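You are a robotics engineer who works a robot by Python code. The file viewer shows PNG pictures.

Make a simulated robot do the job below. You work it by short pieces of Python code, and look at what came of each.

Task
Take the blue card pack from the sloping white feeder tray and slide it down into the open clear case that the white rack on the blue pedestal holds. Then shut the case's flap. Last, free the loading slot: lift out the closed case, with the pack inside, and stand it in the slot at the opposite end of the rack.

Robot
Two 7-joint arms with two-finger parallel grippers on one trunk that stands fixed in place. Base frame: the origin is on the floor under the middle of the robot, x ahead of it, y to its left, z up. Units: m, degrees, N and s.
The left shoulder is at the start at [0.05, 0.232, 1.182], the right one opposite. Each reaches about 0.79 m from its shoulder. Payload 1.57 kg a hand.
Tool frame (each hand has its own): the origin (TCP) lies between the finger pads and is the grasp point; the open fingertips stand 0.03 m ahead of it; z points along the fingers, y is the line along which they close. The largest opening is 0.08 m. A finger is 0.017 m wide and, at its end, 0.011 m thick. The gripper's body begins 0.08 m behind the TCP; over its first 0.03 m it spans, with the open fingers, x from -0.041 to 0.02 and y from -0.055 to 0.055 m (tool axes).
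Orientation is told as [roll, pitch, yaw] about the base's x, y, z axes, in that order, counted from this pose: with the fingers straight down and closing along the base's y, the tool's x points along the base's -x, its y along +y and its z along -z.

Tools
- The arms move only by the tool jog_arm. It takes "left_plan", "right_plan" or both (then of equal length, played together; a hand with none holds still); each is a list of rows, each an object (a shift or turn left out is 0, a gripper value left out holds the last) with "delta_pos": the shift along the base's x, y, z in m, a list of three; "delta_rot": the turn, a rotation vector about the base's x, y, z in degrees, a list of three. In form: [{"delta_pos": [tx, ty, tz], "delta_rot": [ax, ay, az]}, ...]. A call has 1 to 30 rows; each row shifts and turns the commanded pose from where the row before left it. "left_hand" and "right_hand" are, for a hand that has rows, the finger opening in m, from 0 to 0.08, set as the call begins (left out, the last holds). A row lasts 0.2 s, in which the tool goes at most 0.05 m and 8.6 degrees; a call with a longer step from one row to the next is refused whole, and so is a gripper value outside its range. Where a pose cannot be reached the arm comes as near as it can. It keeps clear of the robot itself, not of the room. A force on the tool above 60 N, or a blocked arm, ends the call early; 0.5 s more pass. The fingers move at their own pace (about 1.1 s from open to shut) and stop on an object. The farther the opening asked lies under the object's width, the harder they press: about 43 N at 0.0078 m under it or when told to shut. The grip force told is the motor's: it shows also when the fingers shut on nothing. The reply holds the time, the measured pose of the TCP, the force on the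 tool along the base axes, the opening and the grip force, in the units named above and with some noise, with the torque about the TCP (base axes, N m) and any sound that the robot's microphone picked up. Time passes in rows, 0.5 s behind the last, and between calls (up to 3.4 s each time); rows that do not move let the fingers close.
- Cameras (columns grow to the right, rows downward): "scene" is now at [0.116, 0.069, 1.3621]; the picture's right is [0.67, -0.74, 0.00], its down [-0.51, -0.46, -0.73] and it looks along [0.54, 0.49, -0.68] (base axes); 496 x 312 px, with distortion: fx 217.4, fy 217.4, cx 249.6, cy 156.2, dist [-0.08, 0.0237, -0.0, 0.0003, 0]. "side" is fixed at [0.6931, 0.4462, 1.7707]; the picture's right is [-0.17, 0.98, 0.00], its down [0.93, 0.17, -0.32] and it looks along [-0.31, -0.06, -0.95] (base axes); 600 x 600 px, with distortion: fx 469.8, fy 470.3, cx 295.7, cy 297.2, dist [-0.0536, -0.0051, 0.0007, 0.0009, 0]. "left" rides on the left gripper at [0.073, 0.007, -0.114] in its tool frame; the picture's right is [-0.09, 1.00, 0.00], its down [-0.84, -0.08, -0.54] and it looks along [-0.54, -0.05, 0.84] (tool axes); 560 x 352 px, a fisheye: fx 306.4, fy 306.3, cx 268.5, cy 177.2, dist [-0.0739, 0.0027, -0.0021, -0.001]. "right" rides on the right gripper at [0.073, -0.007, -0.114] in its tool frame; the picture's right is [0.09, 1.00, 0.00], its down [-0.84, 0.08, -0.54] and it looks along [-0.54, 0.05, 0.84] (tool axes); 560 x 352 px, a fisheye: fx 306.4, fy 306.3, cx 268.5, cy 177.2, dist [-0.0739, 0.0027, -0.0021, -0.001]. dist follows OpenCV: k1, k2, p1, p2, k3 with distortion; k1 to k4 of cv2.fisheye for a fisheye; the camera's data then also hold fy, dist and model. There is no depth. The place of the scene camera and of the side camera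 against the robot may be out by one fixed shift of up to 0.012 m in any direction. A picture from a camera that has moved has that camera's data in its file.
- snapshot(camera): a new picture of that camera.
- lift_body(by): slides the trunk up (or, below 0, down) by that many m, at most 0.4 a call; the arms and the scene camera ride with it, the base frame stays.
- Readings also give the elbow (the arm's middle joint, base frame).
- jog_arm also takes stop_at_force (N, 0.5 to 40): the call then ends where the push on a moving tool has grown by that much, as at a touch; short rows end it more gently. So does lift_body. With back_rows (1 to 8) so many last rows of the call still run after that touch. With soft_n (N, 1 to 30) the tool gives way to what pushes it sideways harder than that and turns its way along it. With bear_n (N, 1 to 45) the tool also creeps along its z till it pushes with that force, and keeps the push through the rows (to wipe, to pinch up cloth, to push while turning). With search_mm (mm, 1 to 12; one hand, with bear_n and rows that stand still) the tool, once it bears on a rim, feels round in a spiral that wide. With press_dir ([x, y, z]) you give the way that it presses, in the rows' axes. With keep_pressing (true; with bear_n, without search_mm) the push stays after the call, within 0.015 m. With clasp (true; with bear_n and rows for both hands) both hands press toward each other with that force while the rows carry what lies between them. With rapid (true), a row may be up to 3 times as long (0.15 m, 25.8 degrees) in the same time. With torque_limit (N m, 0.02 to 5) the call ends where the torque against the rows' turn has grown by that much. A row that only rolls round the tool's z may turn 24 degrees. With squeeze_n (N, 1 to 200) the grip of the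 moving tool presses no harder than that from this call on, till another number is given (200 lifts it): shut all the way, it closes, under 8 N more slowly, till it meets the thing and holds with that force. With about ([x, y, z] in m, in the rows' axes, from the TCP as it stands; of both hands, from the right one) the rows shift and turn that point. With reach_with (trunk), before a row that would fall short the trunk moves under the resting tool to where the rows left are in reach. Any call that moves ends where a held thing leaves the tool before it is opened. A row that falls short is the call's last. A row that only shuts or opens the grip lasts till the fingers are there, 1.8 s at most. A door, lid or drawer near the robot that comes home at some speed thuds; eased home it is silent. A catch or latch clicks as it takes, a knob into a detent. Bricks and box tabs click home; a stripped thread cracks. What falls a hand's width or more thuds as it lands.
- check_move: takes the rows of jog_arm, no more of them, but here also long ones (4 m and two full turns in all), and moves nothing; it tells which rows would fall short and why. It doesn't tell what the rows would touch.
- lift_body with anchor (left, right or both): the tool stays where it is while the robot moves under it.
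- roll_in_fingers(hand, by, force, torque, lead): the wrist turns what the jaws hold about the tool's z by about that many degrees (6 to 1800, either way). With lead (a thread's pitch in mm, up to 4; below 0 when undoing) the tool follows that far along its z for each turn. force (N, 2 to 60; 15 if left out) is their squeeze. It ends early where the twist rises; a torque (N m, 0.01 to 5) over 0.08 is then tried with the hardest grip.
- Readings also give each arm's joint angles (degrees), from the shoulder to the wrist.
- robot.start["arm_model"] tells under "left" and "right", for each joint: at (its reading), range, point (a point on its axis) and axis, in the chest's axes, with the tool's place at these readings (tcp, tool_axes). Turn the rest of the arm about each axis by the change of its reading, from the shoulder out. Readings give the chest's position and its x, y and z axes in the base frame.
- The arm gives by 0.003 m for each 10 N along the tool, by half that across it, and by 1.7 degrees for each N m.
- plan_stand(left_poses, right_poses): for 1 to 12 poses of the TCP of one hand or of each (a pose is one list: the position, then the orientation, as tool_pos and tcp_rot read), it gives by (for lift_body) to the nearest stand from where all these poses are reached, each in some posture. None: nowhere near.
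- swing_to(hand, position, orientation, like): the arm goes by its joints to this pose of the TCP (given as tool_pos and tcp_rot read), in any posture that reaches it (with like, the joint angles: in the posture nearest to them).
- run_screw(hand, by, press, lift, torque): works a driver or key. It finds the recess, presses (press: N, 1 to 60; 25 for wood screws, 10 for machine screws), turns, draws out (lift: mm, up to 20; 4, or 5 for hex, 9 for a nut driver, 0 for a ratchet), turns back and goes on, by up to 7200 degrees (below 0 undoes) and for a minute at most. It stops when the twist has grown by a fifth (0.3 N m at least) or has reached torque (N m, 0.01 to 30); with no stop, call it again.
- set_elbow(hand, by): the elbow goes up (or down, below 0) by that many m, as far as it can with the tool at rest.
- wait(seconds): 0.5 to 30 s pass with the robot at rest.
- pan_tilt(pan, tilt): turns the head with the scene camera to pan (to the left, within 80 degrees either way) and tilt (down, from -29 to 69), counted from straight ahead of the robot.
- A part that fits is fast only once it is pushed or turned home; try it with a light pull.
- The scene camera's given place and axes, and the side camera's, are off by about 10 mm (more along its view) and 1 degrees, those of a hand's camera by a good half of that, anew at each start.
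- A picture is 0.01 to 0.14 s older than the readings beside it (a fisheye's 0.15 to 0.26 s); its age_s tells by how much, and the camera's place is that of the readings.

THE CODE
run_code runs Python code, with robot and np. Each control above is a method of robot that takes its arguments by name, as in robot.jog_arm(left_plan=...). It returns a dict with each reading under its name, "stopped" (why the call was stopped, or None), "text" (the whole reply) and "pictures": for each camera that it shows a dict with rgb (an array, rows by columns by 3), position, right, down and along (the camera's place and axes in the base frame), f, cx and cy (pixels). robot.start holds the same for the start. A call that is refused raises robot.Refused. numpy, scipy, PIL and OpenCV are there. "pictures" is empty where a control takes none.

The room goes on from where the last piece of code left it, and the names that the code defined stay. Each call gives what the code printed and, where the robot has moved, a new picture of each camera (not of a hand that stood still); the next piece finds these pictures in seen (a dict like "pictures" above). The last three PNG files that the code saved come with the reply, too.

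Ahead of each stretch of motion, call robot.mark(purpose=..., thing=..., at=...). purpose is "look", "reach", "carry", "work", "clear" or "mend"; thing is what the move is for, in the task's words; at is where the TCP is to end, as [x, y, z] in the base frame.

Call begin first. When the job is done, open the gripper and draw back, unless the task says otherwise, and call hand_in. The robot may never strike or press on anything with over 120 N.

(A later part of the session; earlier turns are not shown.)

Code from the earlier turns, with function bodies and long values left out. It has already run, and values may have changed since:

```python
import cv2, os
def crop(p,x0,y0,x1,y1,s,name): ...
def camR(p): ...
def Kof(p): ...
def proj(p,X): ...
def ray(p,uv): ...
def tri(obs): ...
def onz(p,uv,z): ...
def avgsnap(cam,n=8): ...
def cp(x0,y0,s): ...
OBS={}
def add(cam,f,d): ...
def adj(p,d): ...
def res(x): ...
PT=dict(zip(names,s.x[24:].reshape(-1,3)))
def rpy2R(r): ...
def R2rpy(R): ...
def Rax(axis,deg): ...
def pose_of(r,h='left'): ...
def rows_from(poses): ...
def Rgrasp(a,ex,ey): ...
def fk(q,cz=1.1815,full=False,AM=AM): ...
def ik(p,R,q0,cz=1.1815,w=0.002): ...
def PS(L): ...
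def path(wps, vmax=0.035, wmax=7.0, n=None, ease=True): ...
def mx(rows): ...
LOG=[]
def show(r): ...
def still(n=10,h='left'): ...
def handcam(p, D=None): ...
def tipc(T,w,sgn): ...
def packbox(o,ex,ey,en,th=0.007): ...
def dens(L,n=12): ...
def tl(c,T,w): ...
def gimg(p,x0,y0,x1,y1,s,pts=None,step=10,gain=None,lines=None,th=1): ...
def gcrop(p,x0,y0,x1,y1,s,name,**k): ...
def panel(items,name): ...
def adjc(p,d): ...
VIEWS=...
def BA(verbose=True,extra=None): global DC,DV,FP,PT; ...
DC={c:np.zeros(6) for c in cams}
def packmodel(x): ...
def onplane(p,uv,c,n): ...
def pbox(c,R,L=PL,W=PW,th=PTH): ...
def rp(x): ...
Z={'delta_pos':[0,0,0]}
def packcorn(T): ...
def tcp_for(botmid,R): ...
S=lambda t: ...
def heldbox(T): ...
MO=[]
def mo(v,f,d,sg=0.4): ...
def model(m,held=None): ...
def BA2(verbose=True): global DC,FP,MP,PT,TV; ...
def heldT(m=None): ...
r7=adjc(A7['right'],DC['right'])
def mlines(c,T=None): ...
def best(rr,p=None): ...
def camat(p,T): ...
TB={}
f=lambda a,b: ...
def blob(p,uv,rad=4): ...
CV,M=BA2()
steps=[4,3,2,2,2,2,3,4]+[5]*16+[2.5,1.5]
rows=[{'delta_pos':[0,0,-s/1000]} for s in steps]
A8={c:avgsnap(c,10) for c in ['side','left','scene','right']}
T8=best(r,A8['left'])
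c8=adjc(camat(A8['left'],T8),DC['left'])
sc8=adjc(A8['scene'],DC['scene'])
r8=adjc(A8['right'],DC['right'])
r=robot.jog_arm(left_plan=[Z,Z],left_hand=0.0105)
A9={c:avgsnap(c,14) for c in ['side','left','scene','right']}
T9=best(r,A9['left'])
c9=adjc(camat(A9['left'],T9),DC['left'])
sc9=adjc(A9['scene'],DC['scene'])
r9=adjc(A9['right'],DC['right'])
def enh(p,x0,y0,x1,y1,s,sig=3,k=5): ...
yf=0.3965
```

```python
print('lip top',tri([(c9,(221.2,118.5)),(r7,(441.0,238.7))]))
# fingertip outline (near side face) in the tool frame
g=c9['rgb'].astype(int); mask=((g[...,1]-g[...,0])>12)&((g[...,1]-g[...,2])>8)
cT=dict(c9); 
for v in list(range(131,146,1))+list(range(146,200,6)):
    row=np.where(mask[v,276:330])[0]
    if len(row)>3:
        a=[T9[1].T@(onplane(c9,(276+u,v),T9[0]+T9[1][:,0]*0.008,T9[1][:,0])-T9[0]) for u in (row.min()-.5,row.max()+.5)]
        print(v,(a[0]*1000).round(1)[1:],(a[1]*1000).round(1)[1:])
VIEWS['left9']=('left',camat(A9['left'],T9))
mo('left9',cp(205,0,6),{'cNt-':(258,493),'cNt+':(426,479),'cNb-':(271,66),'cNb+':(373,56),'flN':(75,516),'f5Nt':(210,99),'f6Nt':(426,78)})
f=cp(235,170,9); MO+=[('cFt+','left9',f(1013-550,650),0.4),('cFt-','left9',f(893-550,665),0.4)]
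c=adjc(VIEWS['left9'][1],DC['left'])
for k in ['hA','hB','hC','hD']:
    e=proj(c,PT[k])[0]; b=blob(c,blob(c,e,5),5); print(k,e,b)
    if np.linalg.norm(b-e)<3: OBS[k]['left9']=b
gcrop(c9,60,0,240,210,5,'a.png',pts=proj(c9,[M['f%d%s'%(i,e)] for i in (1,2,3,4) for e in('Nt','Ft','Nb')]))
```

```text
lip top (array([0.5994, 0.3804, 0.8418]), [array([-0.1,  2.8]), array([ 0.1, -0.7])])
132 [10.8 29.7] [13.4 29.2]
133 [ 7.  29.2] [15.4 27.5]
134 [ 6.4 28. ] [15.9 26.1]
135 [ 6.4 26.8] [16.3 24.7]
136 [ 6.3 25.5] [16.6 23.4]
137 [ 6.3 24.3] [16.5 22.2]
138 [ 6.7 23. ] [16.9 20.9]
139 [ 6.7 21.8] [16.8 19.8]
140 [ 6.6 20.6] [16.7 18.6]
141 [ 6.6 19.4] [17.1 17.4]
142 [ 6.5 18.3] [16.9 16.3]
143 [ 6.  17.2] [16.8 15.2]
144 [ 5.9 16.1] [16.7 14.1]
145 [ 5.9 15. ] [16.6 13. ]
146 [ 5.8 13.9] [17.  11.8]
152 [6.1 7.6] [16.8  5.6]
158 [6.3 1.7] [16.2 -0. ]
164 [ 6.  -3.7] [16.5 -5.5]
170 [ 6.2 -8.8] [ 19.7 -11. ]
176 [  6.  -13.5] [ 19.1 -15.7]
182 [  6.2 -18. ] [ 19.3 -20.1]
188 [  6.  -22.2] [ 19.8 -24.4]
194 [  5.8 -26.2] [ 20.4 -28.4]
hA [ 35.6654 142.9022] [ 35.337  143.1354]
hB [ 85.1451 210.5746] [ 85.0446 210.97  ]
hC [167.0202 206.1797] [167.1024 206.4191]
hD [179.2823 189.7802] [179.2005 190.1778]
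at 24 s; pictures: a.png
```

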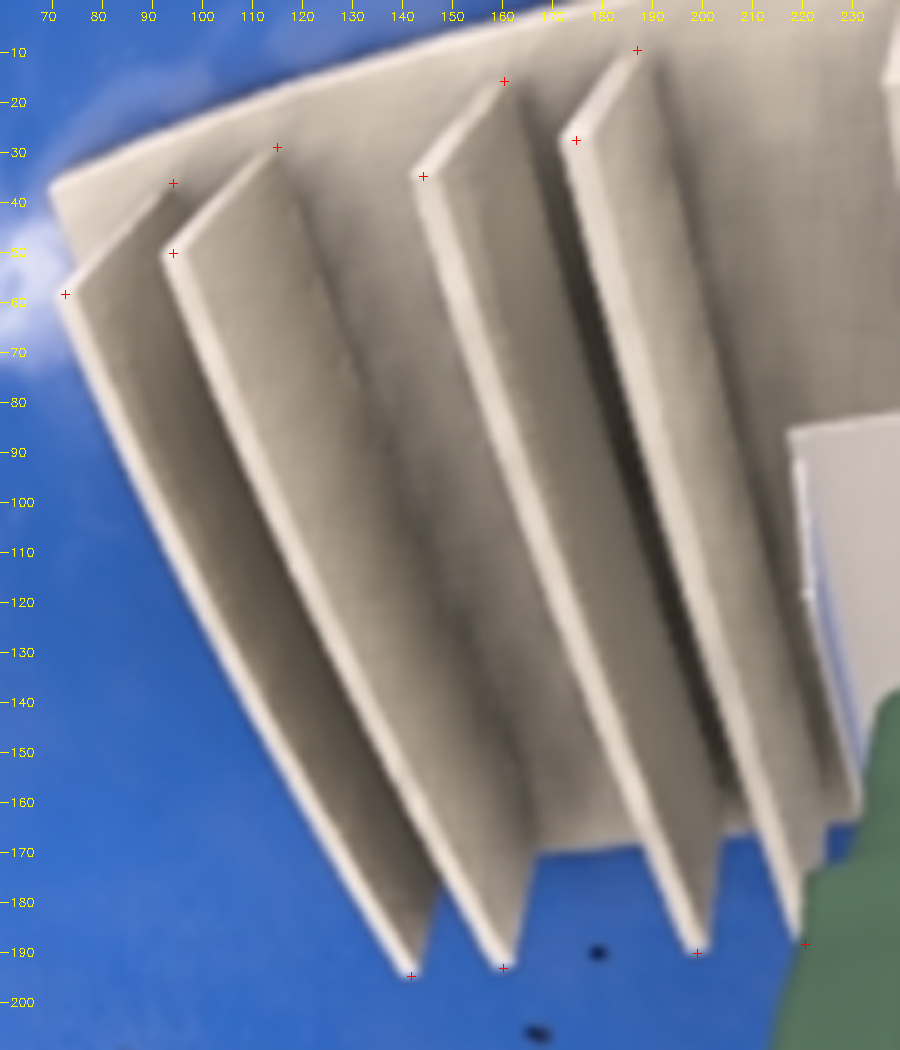

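```python
HY,HZ=0.3932,0.8246
Etool=np.array([0.008,0,0.0293])
def fpose(cy,cz,rho,a=25,x=0.657,H=None):
    # cy,cz: centre of the +y finger's rounded corner from the hinge, mm
    H=H or (HY,HZ)
    Rr=Rax([1,0,0],rho); R=Rr@rpy2R([0,-a,0])
    E=np.array([x,H[0]+cy/1000,H[1]+cz/1000])-Rr@np.array([0,0.0067,0.0045])
    return E-R@Etool,R
def corner(T):
    rho=np.degrees(np.arctan2(T[1][2,1],T[1][1,1])); c=T[0]+T[1]@Etool+Rax([1,0,0],rho+1e-9)@np.array([0,0.0067,0.0045])
    return np.array([c[0]*1000,(c[1]-HY)*1000,(c[2]-HZ)*1000,rho]).round(1)
print(corner(T9))
wA=[T9,fpose(12,27,2,18,0.626),fpose(0,40,14,21,0.636),fpose(-22,36,30,24,0.648),fpose(-29,14,46,25,0.655),fpose(-26,-7,55),fpose(-18,-13,55),fpose(-11.5,-11,55)]
psA=path(wA,vmax=0.013,wmax=6)
psB=[fpose(-10.3,-8,55),fpose(-10,-5,55),fpose(-10,-2,55),fpose(-10,0,55)]
for T in psA+psB: print(corner(T))
rows=rows_from(psA+psB)+[Z]; print(mx(rows[:-1]))
rest=rows_from([psB[-1],fpose(-9,7,40),fpose(10,9,15),fpose(25,7,0)])
print(robot.check_move(left_plan=rows+rest)['text'])
```

```text
[622.8  13.1   6.9   0.1]
[622.8  13.1   6.9   0.1]
[623.3  13.1  12.1   0.5]
[624.6  12.7  21.7   1.4]
[627.5  11.4  30.3   4.3]
[632.1   5.7  37.2   9.7]
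[636.8  -1.3  40.2  15.1]
[641.2  -9.5  39.8  20.5]
[645.3 -17.8  37.9  26. ]
[648.8 -23.   35.1  31.4]
[651.5 -26.7  28.7  37. ]
[653.9 -29.   19.7  42.5]
[655.5 -28.6  10.4  47.6]
[656.7 -27.3  -0.7  52. ]
[657.  -24.2  -9.8  55. ]
[657.  -15.6 -12.7  55. ]
[657.  -11.5 -11.   55. ]
[657.  -10.3  -8.   55. ]
[657. -10.  -5.  55.]
[657. -10.  -2.  55.]
[657. -10.   0.  55.]
(19, np.float64(0.013), np.float64(5.54))
every row is in reach
at 24 s; pictures: scene, side
```

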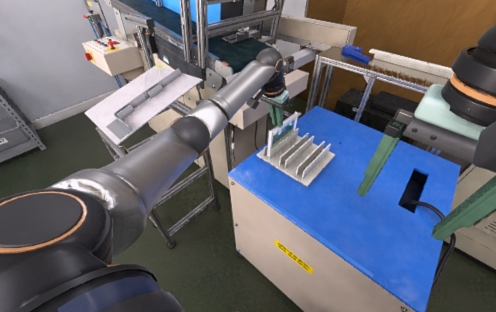

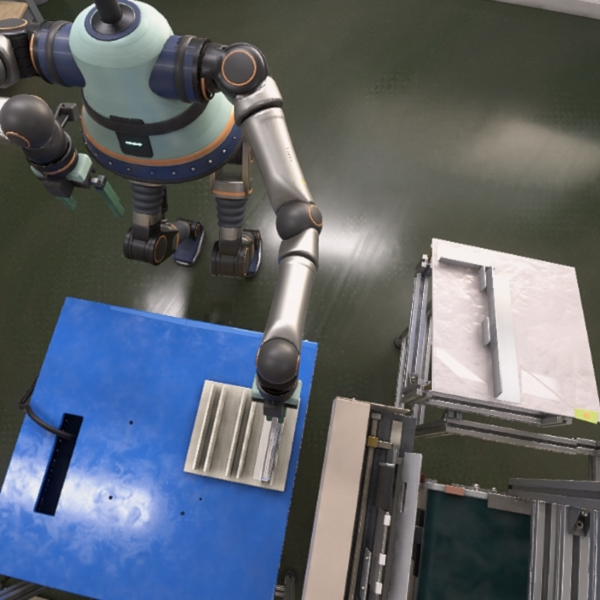

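```python
robot.mark(purpose='reach',thing="case's flap",at=[float(v) for v in psB[-1][0]])
r=robot.jog_arm(left_plan=rows,left_hand=0.001); show(r); LOG.append(r)
def grab(r,n=10):
    A={c:avgsnap(c,n) for c in ['side','left','scene','right']}
    T=best(r,A['left'])
    return A,T,adjc(camat(A['left'],T),DC['left']),adjc(A['side'],DC['side']),adjc(A['scene'],DC['scene']),adjc(A['right'],DC['right'])
A10,T10,c10,s10,sc10,r10=grab(r); print(corner(T10))
panel([(c10,150,0,350,260,3),(c10,150,0,350,260,3,dict(lines=mlines(c10)))],'a.png')
panel([(s10,225,385,300,495,7),(s10,225,385,300,495,7,dict(lines=mlines(s10)))],'b.png')
panel([(r10,395,180,470,285,7),(r10,395,180,470,285,7,dict(lines=mlines(r10)))],'c.png')
```

```text
stopped: None
  time_s 27.6
  left_tool_pos [0.6525, 0.3576, 0.8334]
  left_tcp_rot [57.3, -14.0, -21.0]
  left_contact_force [0.3, 0.6, 0.1]
  left_moment [0.02, 0.0, 0.05]
  left_width 0.0
  left_grip_force 33.2
  left_joint angles [62.6, 21.1, -61.8, 55.2, 1.0, -87.9, 16.5]
  left_elbow [0.304, 0.3179, 0.9597]
  chest position [-0.0001, 0.0001, 1.0806]
  ["left joints allow a turn about the tool's z of: [210.0, -180.0]"]
[657.8 -10.9  -0.1  54.7]
at 28 s; pictures: scene, left, side, a.png, b.png, c.png
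```

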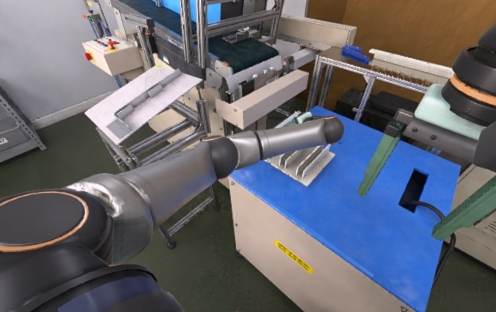

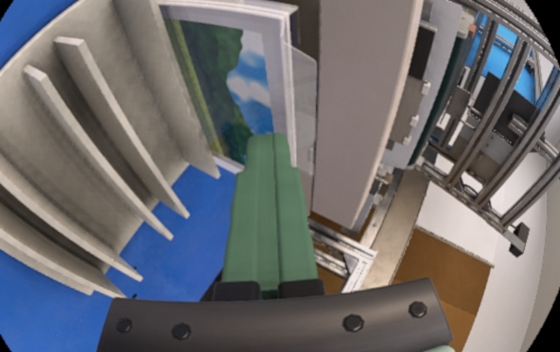

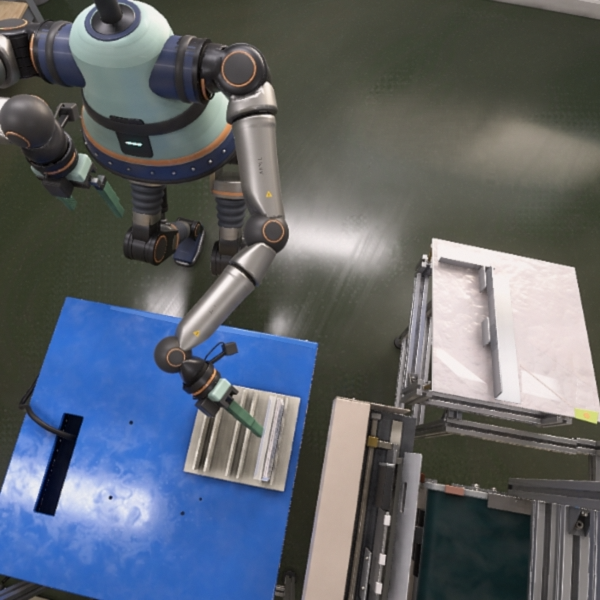

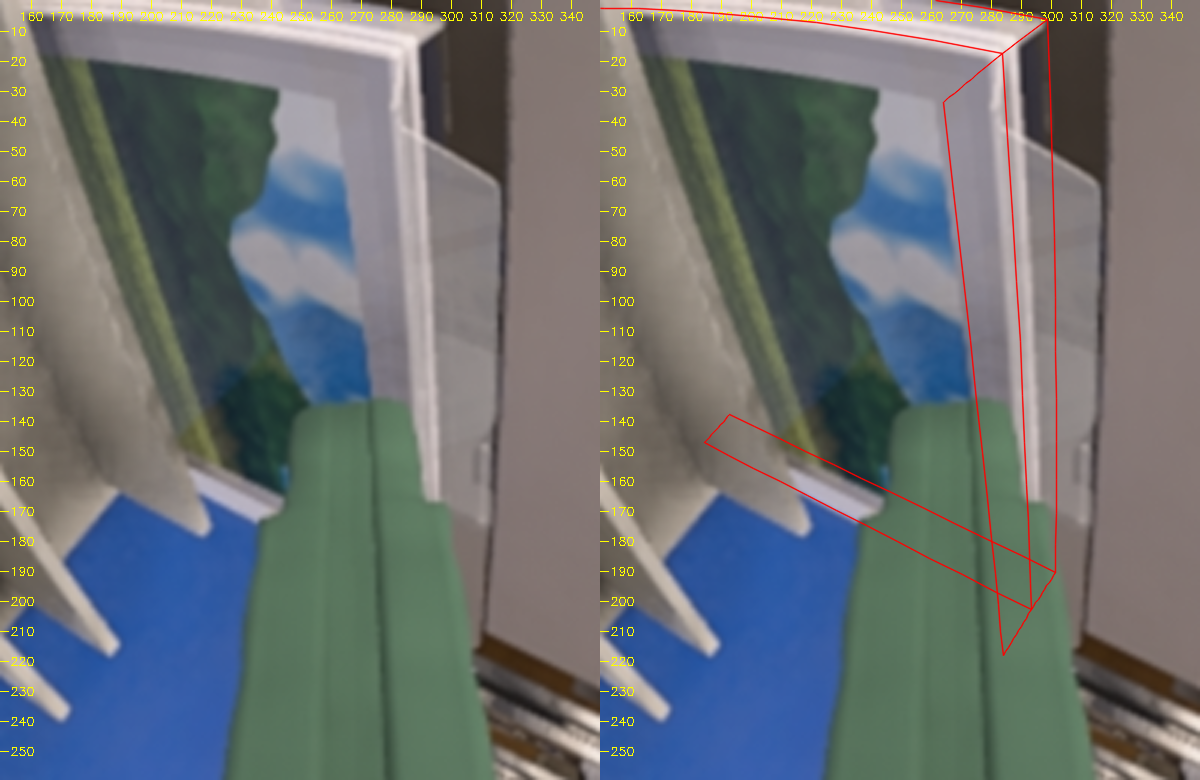

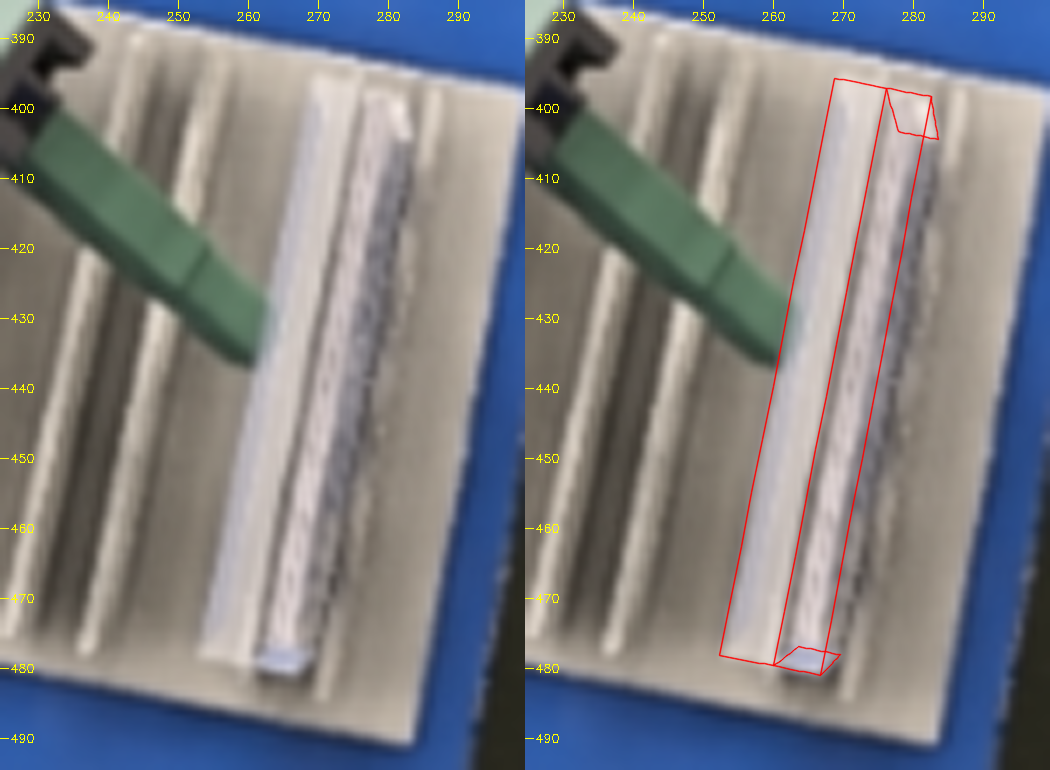

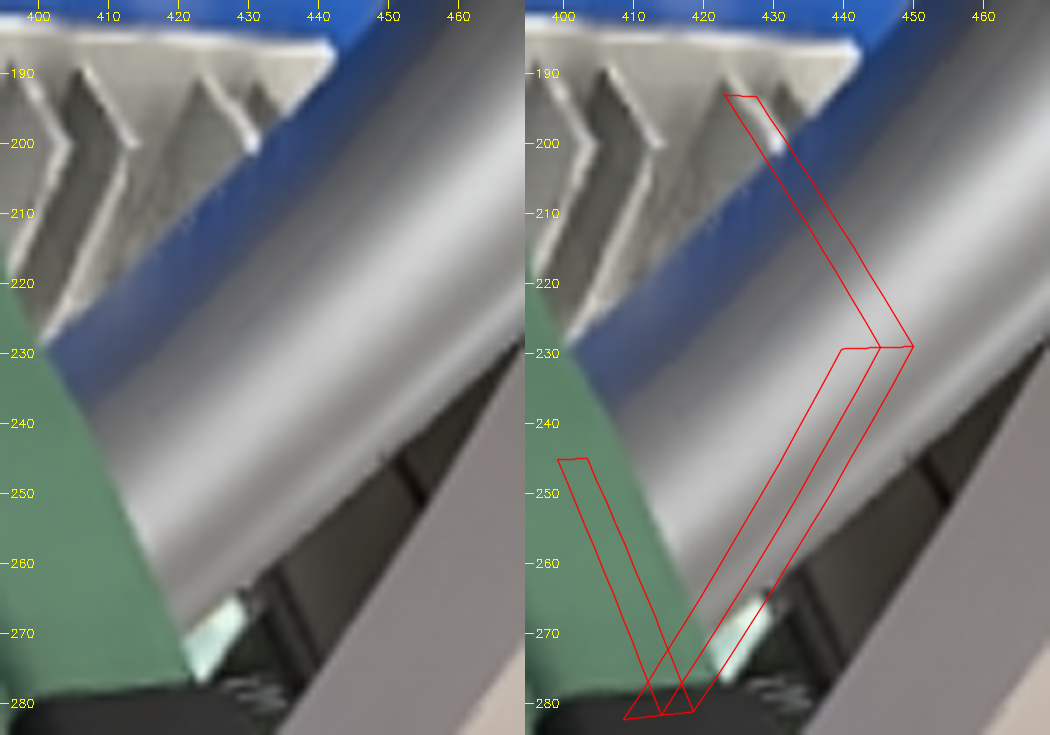

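```python
gcrop(c10,260,0,335,90,12,'a.png',gain=(30,230))
def yz(c,uv,x): 
    p=onplane(c,uv,np.array([x,0,0]),np.array([1.,0,0])); return np.round([(p[1]-HY)*1000,(p[2]-HZ)*1000],1)
for nm,uv,xs in [('hinge',(284.5,17),[0.5906]),('rim+',(298.5,7),[0.5906]),('flap tip',(281,35),[0.5906]),('lip base',(283.5,42),[0.594,0.596]),('lip tip',(316,62),[0.594,0.598,0.602,0.606])]:
    print(nm,[yz(c10,uv,x).tolist() for x in xs])
print([(x,yz(c9,(221.2,118.5),x).tolist()) for x in [0.594,0.598,0.602,0.606]])
```

```text
hinge [[0.7, 0.2]]
rim+ [[12.2, 0.4]]
flap tip [[-13.1, 6.6]]
lip base [[-12.5, 7.1], [-9.8, 5.4]]
lip tip [[-18.6, 23.2], [-13.7, 20.9], [-8.7, 18.6], [-3.7, 16.2]]
[(0.594, [-11.4, 22.2]), (0.598, [-12.5, 16.9]), (0.602, [-13.7, 11.7]), (0.606, [-14.8, 6.5])]
at 28 s; pictures: a.png
```

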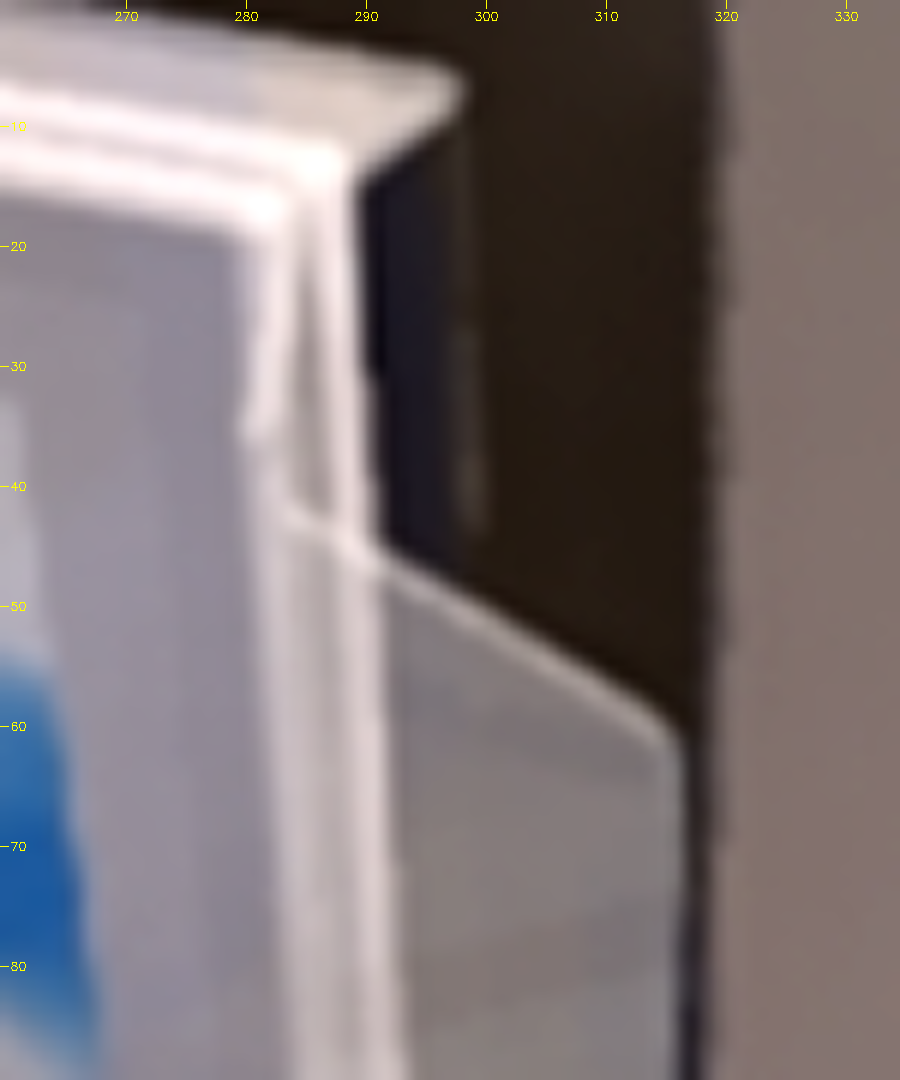

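```python
wB=[T10,fpose(-10,3.5,50),fpose(-8.3,7,43),fpose(-5.5,9,35),fpose(-2,10,27),fpose(1,10,20),fpose(3.5,9.5,14)]
psB=path(wB,vmax=0.004,wmax=4.8)
for T in psB: print(corner(T))
rows=rows_from(psB)+[Z]; print(mx(rows[:-1]),robot.check_move(left_plan=rows)['text'])
robot.mark(purpose='work',thing="case's flap",at=[float(v) for v in psB[-1][0]])
r=robot.jog_arm(left_plan=rows); show(r); LOG.append(r)
A11,T11,c11,s11,sc11,r11=grab(r); print(corner(T11))
panel([(c11,215,0,335,200,5),(c11,215,0,335,200,5,dict(lines=mlines(c11)))],'a.png')
panel([(s11,235,385,305,495,7),(s11,235,385,305,495,7,dict(lines=mlines(s11)))],'b.png')
panel([(r11,395,180,470,285,7),(r11,395,180,470,285,7,dict(lines=mlines(r11)))],'c.png')
```

```text
[657.8 -10.9  -0.1  54.7]
[657.6 -10.8   0.7  53.7]
[657.1 -10.3   2.4  51.5]
[657.   -9.7   4.5  48.1]
[657.   -8.7   6.3  44.5]
[657.   -7.6   7.7  40.5]
[657.   -6.    8.8  36.2]
[657.   -4.2   9.5  32. ]
[657.   -2.3  10.   27.8]
[657.   -0.5  10.1  23.4]
[657.    1.5   9.9  18.9]
[657.    2.9   9.7  15.6]
[657.    3.5   9.5  14. ]
(12, np.float64(0.0038), np.float64(4.45)) every row is in reach
stopped: None
  time_s 30.3
  left_tool_pos [0.6503, 0.3856, 0.8566]
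  left_tcp_rot [15.7, -24.1, -6.6]
  left_contact_force [1.1, -0.2, -0.3]
  left_moment [-0.01, -0.03, -0.01]
  left_width 0.0
  left_grip_force 32.4
  left_joint angles [62.5, 31.1, -37.1, 58.7, 31.7, -83.1, 5.7]
  left_elbow [0.286, 0.3731, 0.975]
  chest position [-0.0001, 0.0001, 1.0806]
  ["left joints allow a turn about the tool's z of: [190.0, -200.0]"]
[656.1   5.4   9.6  14.3]
at 30 s; pictures: scene, left, side, a.png, b.png, c.png
```

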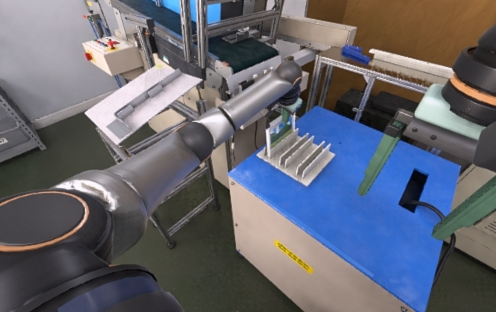

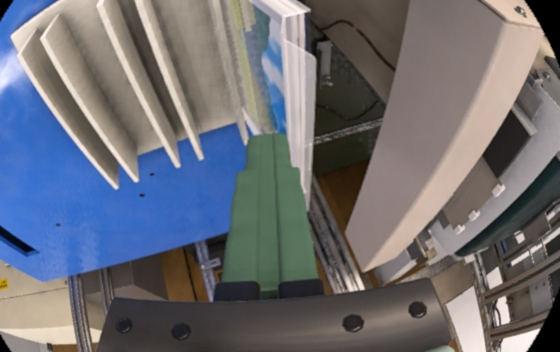

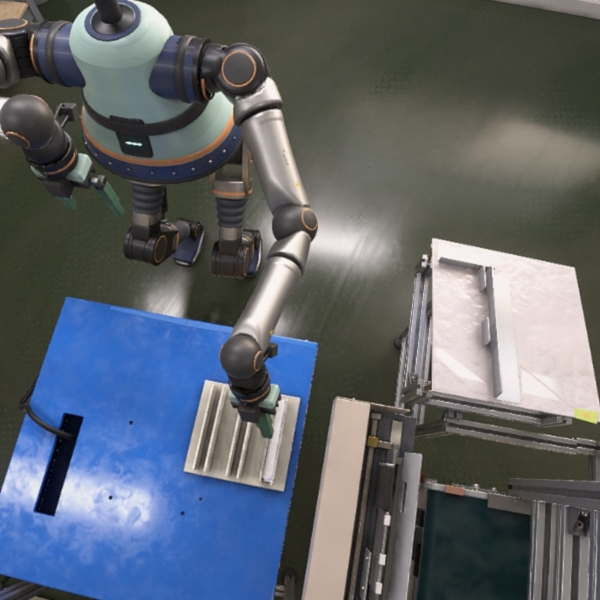

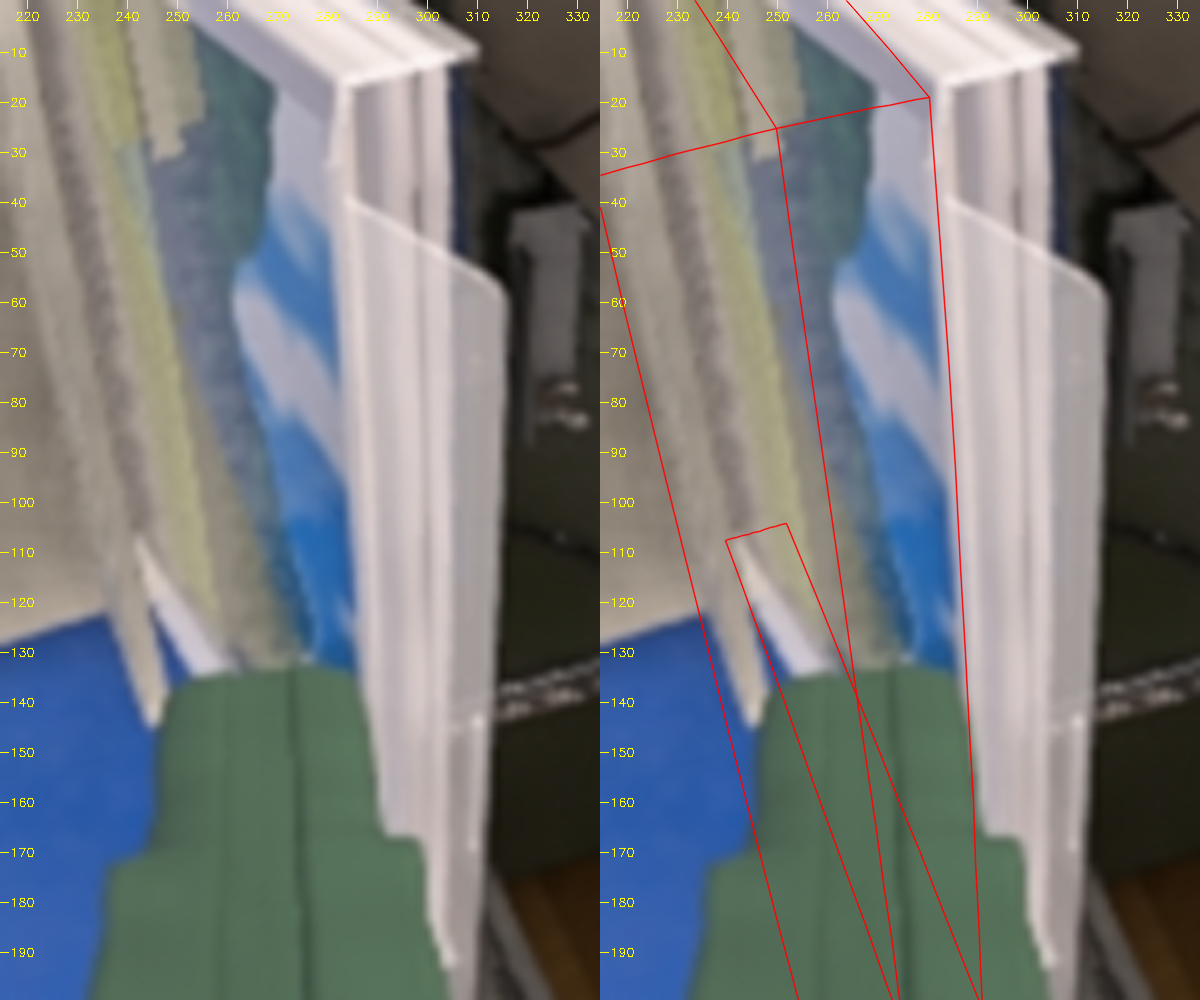

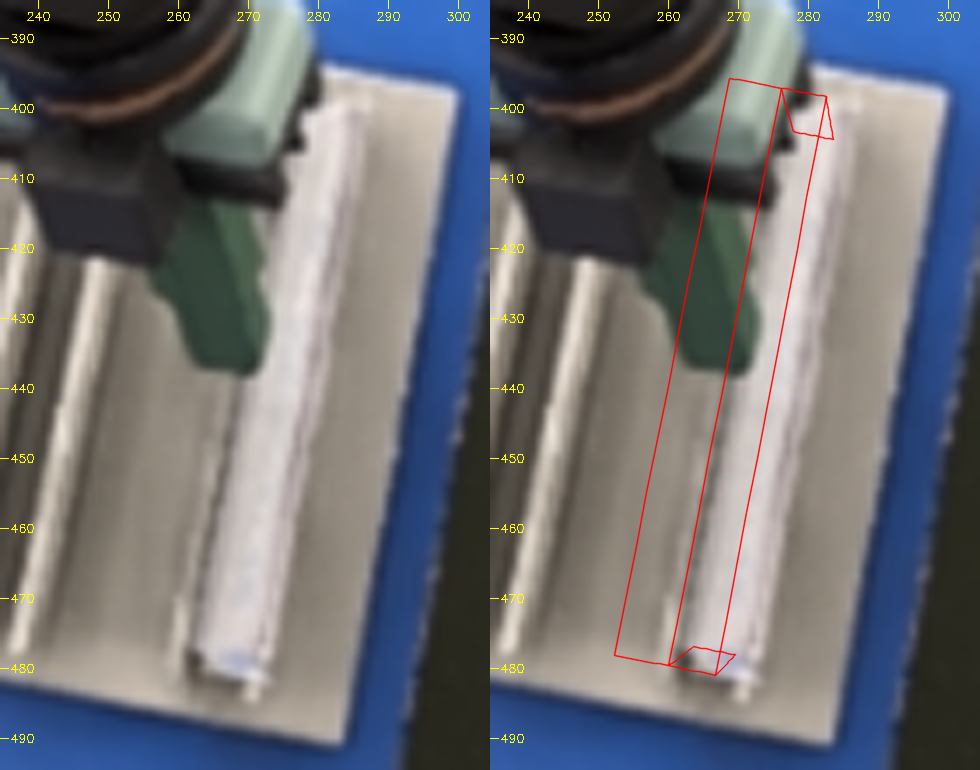

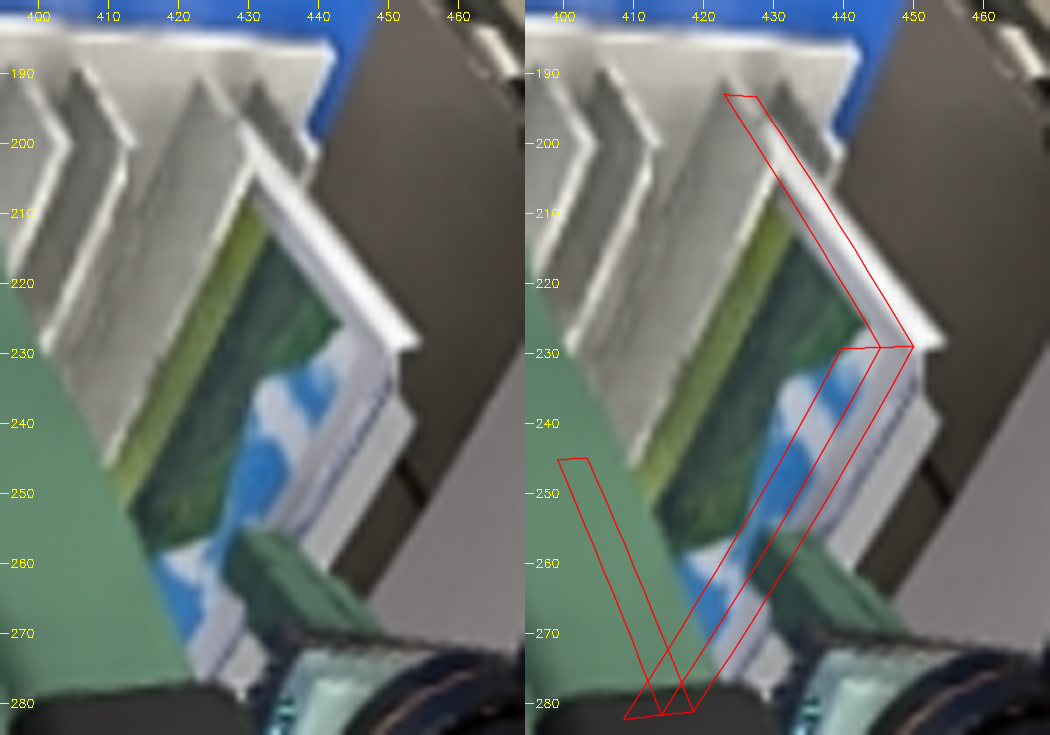

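```python
gcrop(c11,265,0,325,70,14,'a.png',gain=(60,250))
for nm,uv,xs in [('hinge',(283,16),[0.5906]),('rim+',(310.5,9.5),[0.5906]),('flap tip',(281,33),[0.5906]),('lip base',(283.7,39.5),[0.594]),('lip tip',(316,58),[0.6025])]:
    print(nm,[yz(c11,uv,x).tolist() for x in xs])
print(tri([(c11,(310.5,9.5)),(r11,(454.7,228.9))]))
print(tri([(c11,(316,58)),(r11,(453.8,240))]))
print(tri([(c11,(281,33)),(r11,(451.3,234))]))
for uv in [(274.3,481.3),(262,476.5),(271,482)]: print(uv,onz(s11,uv,0.824),onz(s11,uv,0.84))
print(onplane(c11,(241.5,107),np.array([0,0,0.706]),np.array([0,0,1.])))
gcrop(s11,250,455,290,492,20,'b.png',gain=(100,250))
```

```text
hinge [[15.1, -2.2]]
rim+ [[28.4, -4.3]]
flap tip [[9.4, 11.7]]
lip base [[10.3, 11.6]]
lip tip [[21.6, 16.9]]
(array([0.5891, 0.4193, 0.8251]), [array([-0.7,  2. ]), array([ 0.3, -0.4])])
(array([0.6024, 0.4142, 0.8428]), [array([-0. ,  1.7]), array([ 0.1, -0.4])])
(array([0.5896, 0.4016, 0.8391]), [array([-0.2,  1.7]), array([ 0.1, -0.3])])
(274.3, 481.3) [0.7466 0.4203 0.824 ] [0.7457 0.4208 0.84  ]
(262, 476.5) [0.7424 0.3956 0.824 ] [0.7416 0.3965 0.84  ]
(271, 482) [0.749  0.4144 0.824 ] [0.7481 0.4149 0.84  ]
[0.7485 0.395  0.706 ]
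at 30 s; pictures: a.png, b.png
```

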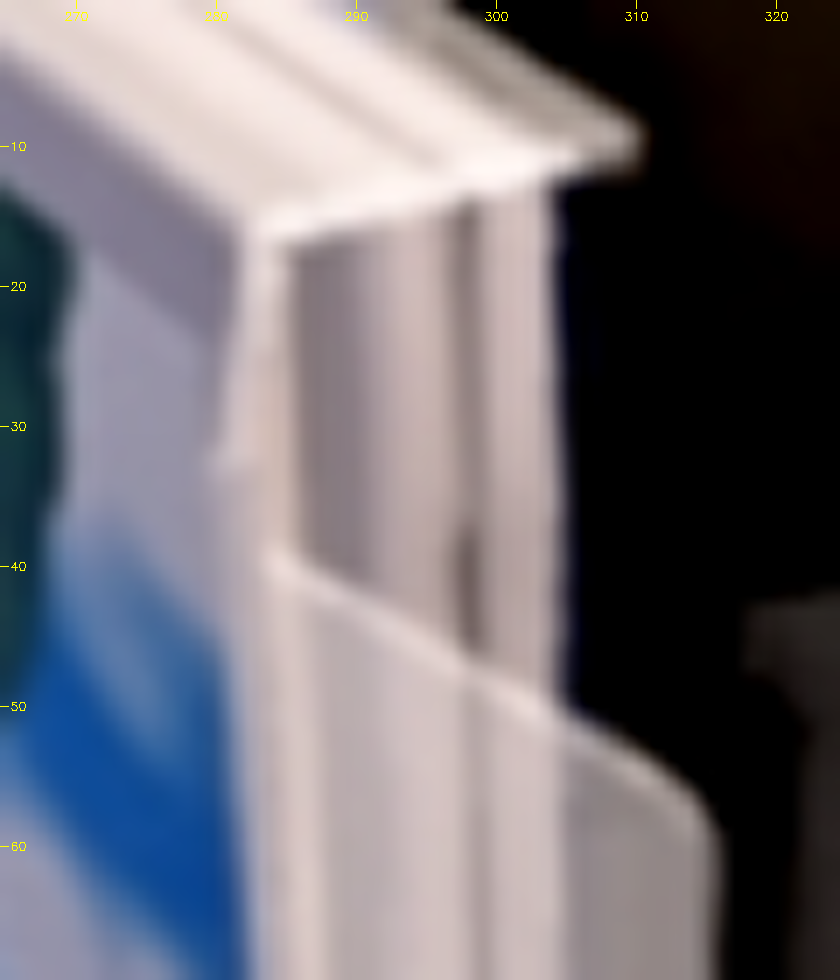

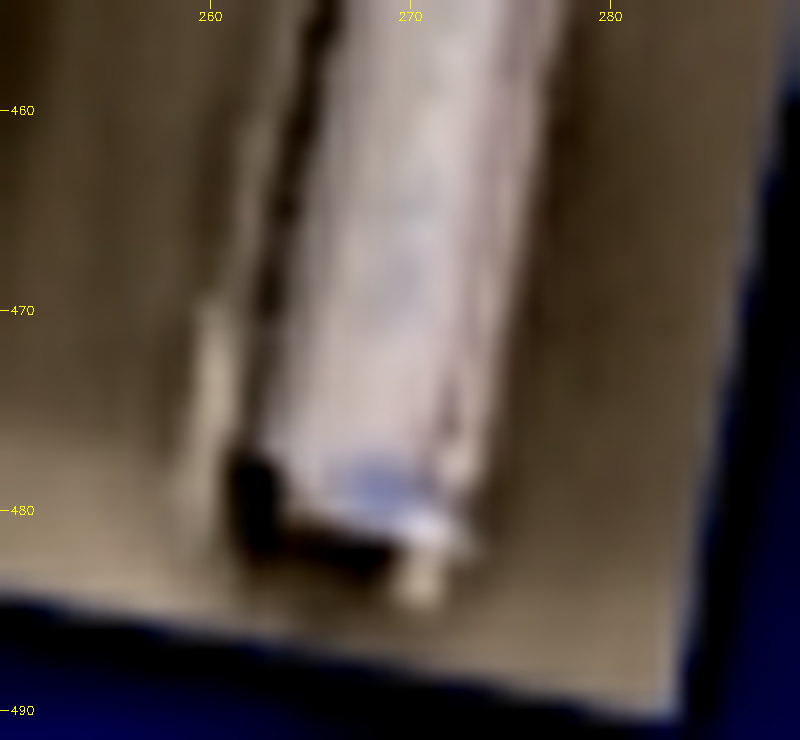

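```python
H2=(HY+0.0132,HZ+0.001)
wC=[T11,fpose(-4,9.5,9,H=H2),fpose(0.5,10,3,H=H2),fpose(5.5,9.5,-3,H=H2),fpose(10,8.0,-8,H=H2)]
psC=path(wC,vmax=0.003,wmax=4)
for T in psC: print(corner(T))
rows=rows_from(psC)+[Z]; print(mx(rows[:-1]),robot.check_move(left_plan=rows+[{'delta_pos':[0,0,-0.008]}])['text'])
robot.mark(purpose='work',thing="case's flap",at=[float(v) for v in psC[-1][0]])
r=robot.jog_arm(left_plan=rows,stop_at_force=4); show(r); LOG.append(r)
A12,T12,c12,s12,sc12,r12=grab(r); print(corner(T12))
panel([(c12,225,0,325,170,6),(c12,225,0,325,170,6,dict(lines=mlines(c12)))],'a.png')
panel([(s12,235,385,305,495,7),(s12,235,385,305,495,7,dict(lines=mlines(s12)))],'b.png')
panel([(r12,410,190,475,285,9),(r12,410,190,475,285,9,dict(lines=mlines(r12)))],'c.png')
```

```text
[656.1   5.4   9.6  14.3]
[656.3   6.    9.8  13.4]
[656.7   7.2  10.1  11.7]
[657.    8.9  10.4   9.4]
[657.   10.6  10.7   7.1]
[657.   12.3  11.    4.9]
[657.   14.   11.    2.6]
[657.   15.8  10.8   0.5]
[657.   17.6  10.6  -1.7]
[657.   19.4  10.4  -3.8]
[657.   21.2   9.8  -5.8]
[657.   22.6   9.3  -7.3]
[657.   23.2   9.   -8. ]
(12, np.float64(0.0028), np.float64(2.29)) every row is in reach
stopped: None
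  time_s 33.3
  left_tool_pos [0.6519, 0.4117, 0.8602]
  left_tcp_rot [-9.0, -24.8, 4.0]
  left_contact_force [0.0, -0.2, 0.1]
  left_moment [-0.02, 0.01, 0.01]
  left_width 0.0
  left_grip_force 33.0
  left_joint angles [65.7, 32.6, -24.9, 43.0, 48.3, -80.4, -6.5]
  left_elbow [0.2872, 0.3818, 0.9937]
  chest position [-0.0001, 0.0001, 1.0806]
  ["left joints allow a turn about the tool's z of: [170.0, -190.0]"]
[656.4  22.4   9.1  -8.1]
at 33 s; pictures: scene, left, side, a.png, b.png, c.png
```

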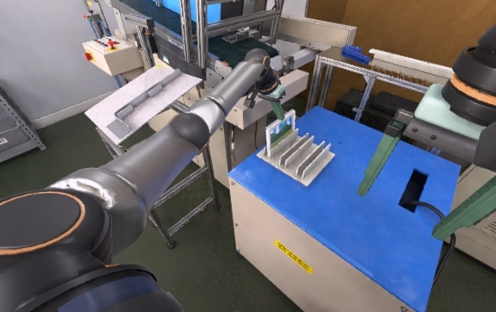

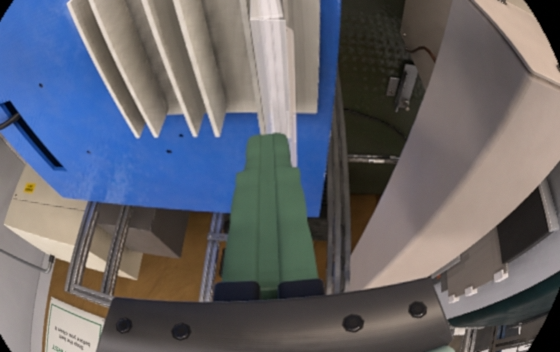

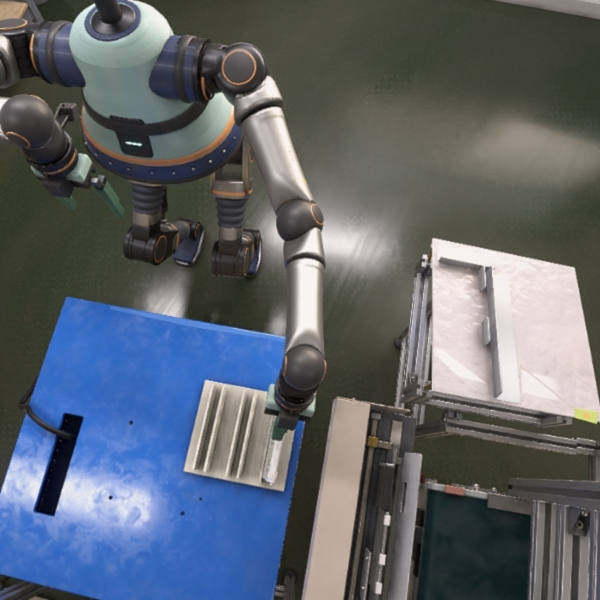

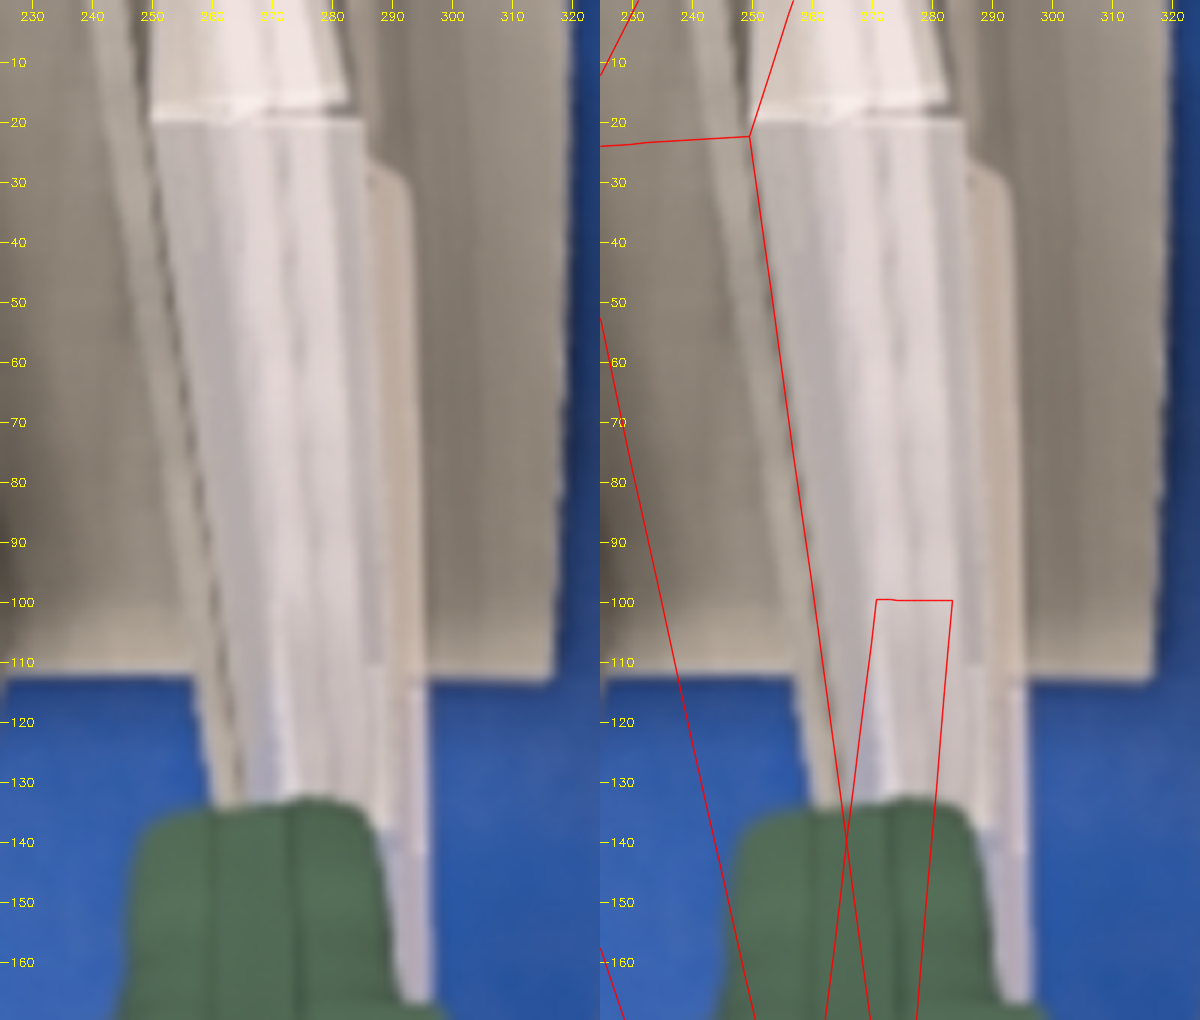

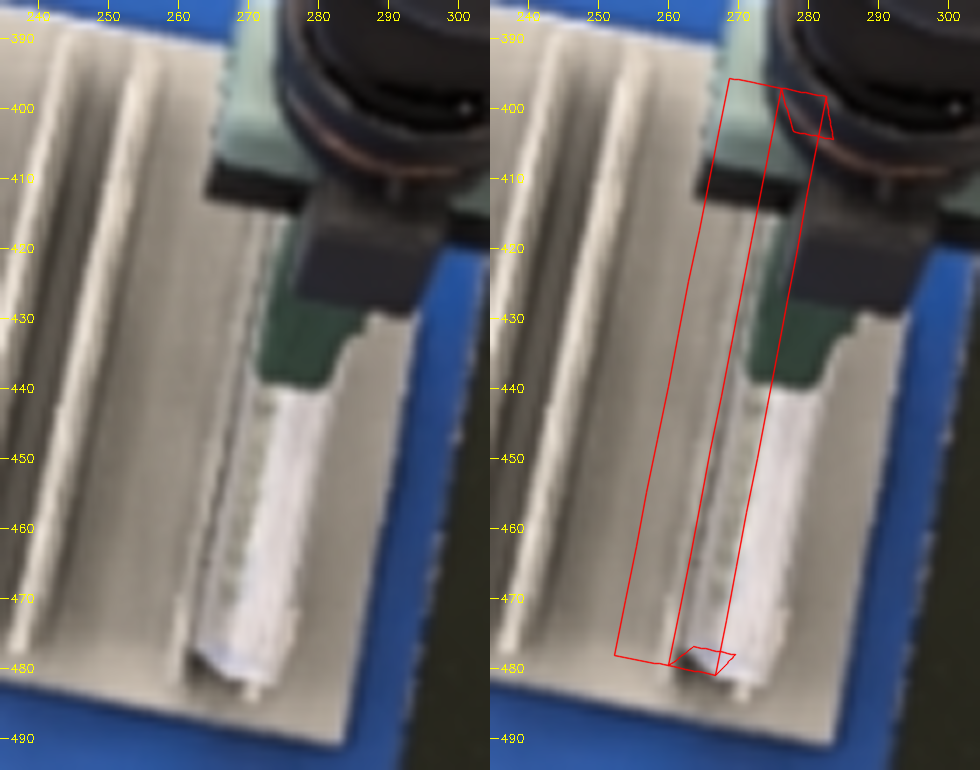

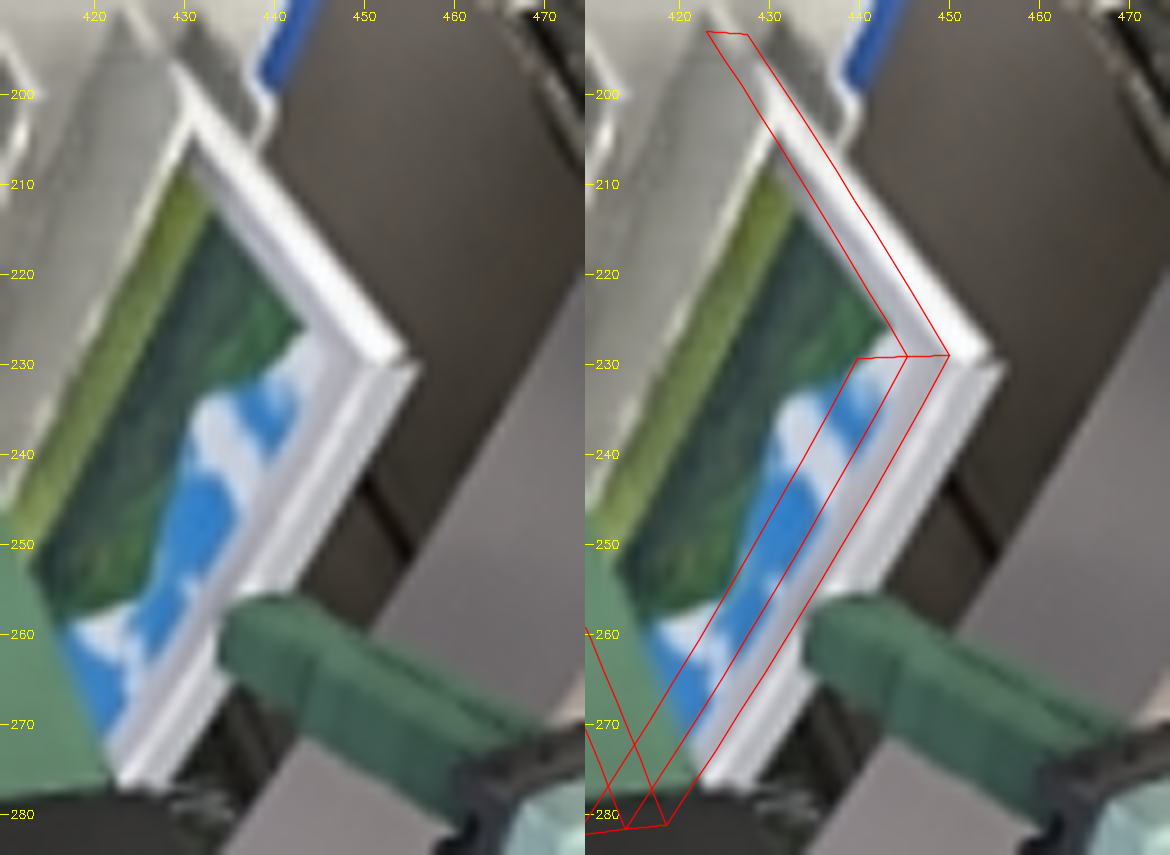

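```python
dn=np.array([0,-0.07,-0.9975])
rows=[{'delta_pos':[float(v) for v in dn*s/1000]} for s in [1.5,1.2,1,0.8,0.8,0.8,0.8,0.8,0.8]]
robot.mark(purpose='work',thing="case's flap",at=[float(v) for v in T12[0]+dn*0.005])
r=robot.jog_arm(left_plan=rows,stop_at_force=4); show(r); LOG.append(r)
A13,T13,c13,s13,sc13,r13=grab(r); print(corner(T13))
panel([(c12,235,0,315,150,7),(c13,235,0,315,150,7)],'a.png')
panel([(r12,430,210,465,260,14),(r13,430,210,465,260,14)],'c.png')
```

```text
stopped: stopped in row 8 (left hand): the force on the tool changed by as much as was asked; the commanded pose now lies on the row's line, as far along as the tool got
  time_s 35.3
  left_tool_pos [0.6506, 0.4122, 0.8554]
  left_tcp_rot [-8.9, -24.7, 4.0]
  left_contact_force [-1.0, 0.4, 0.7]
  left_moment [-0.01, -0.04, 0.03]
  left_width 0.0
  left_grip_force 33.4
  left_joint angles [65.3, 32.5, -24.8, 43.1, 48.2, -80.1, -6.5]
  left_elbow [0.2872, 0.3828, 0.9888]
  chest position [-0.0002, 0.0001, 1.0806]
  ["left joints allow a turn about the tool's z of: [170.0, -190.0]", 'heard: click', "stopped in row 8 (left hand): the force on the tool changed by as much as was asked; the commanded pose now lies on the row's line, as far along as the tool got"]
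[656.4  22.5   5.4  -8.1]
at 35 s; pictures: scene, left, side, a.png, c.png
```

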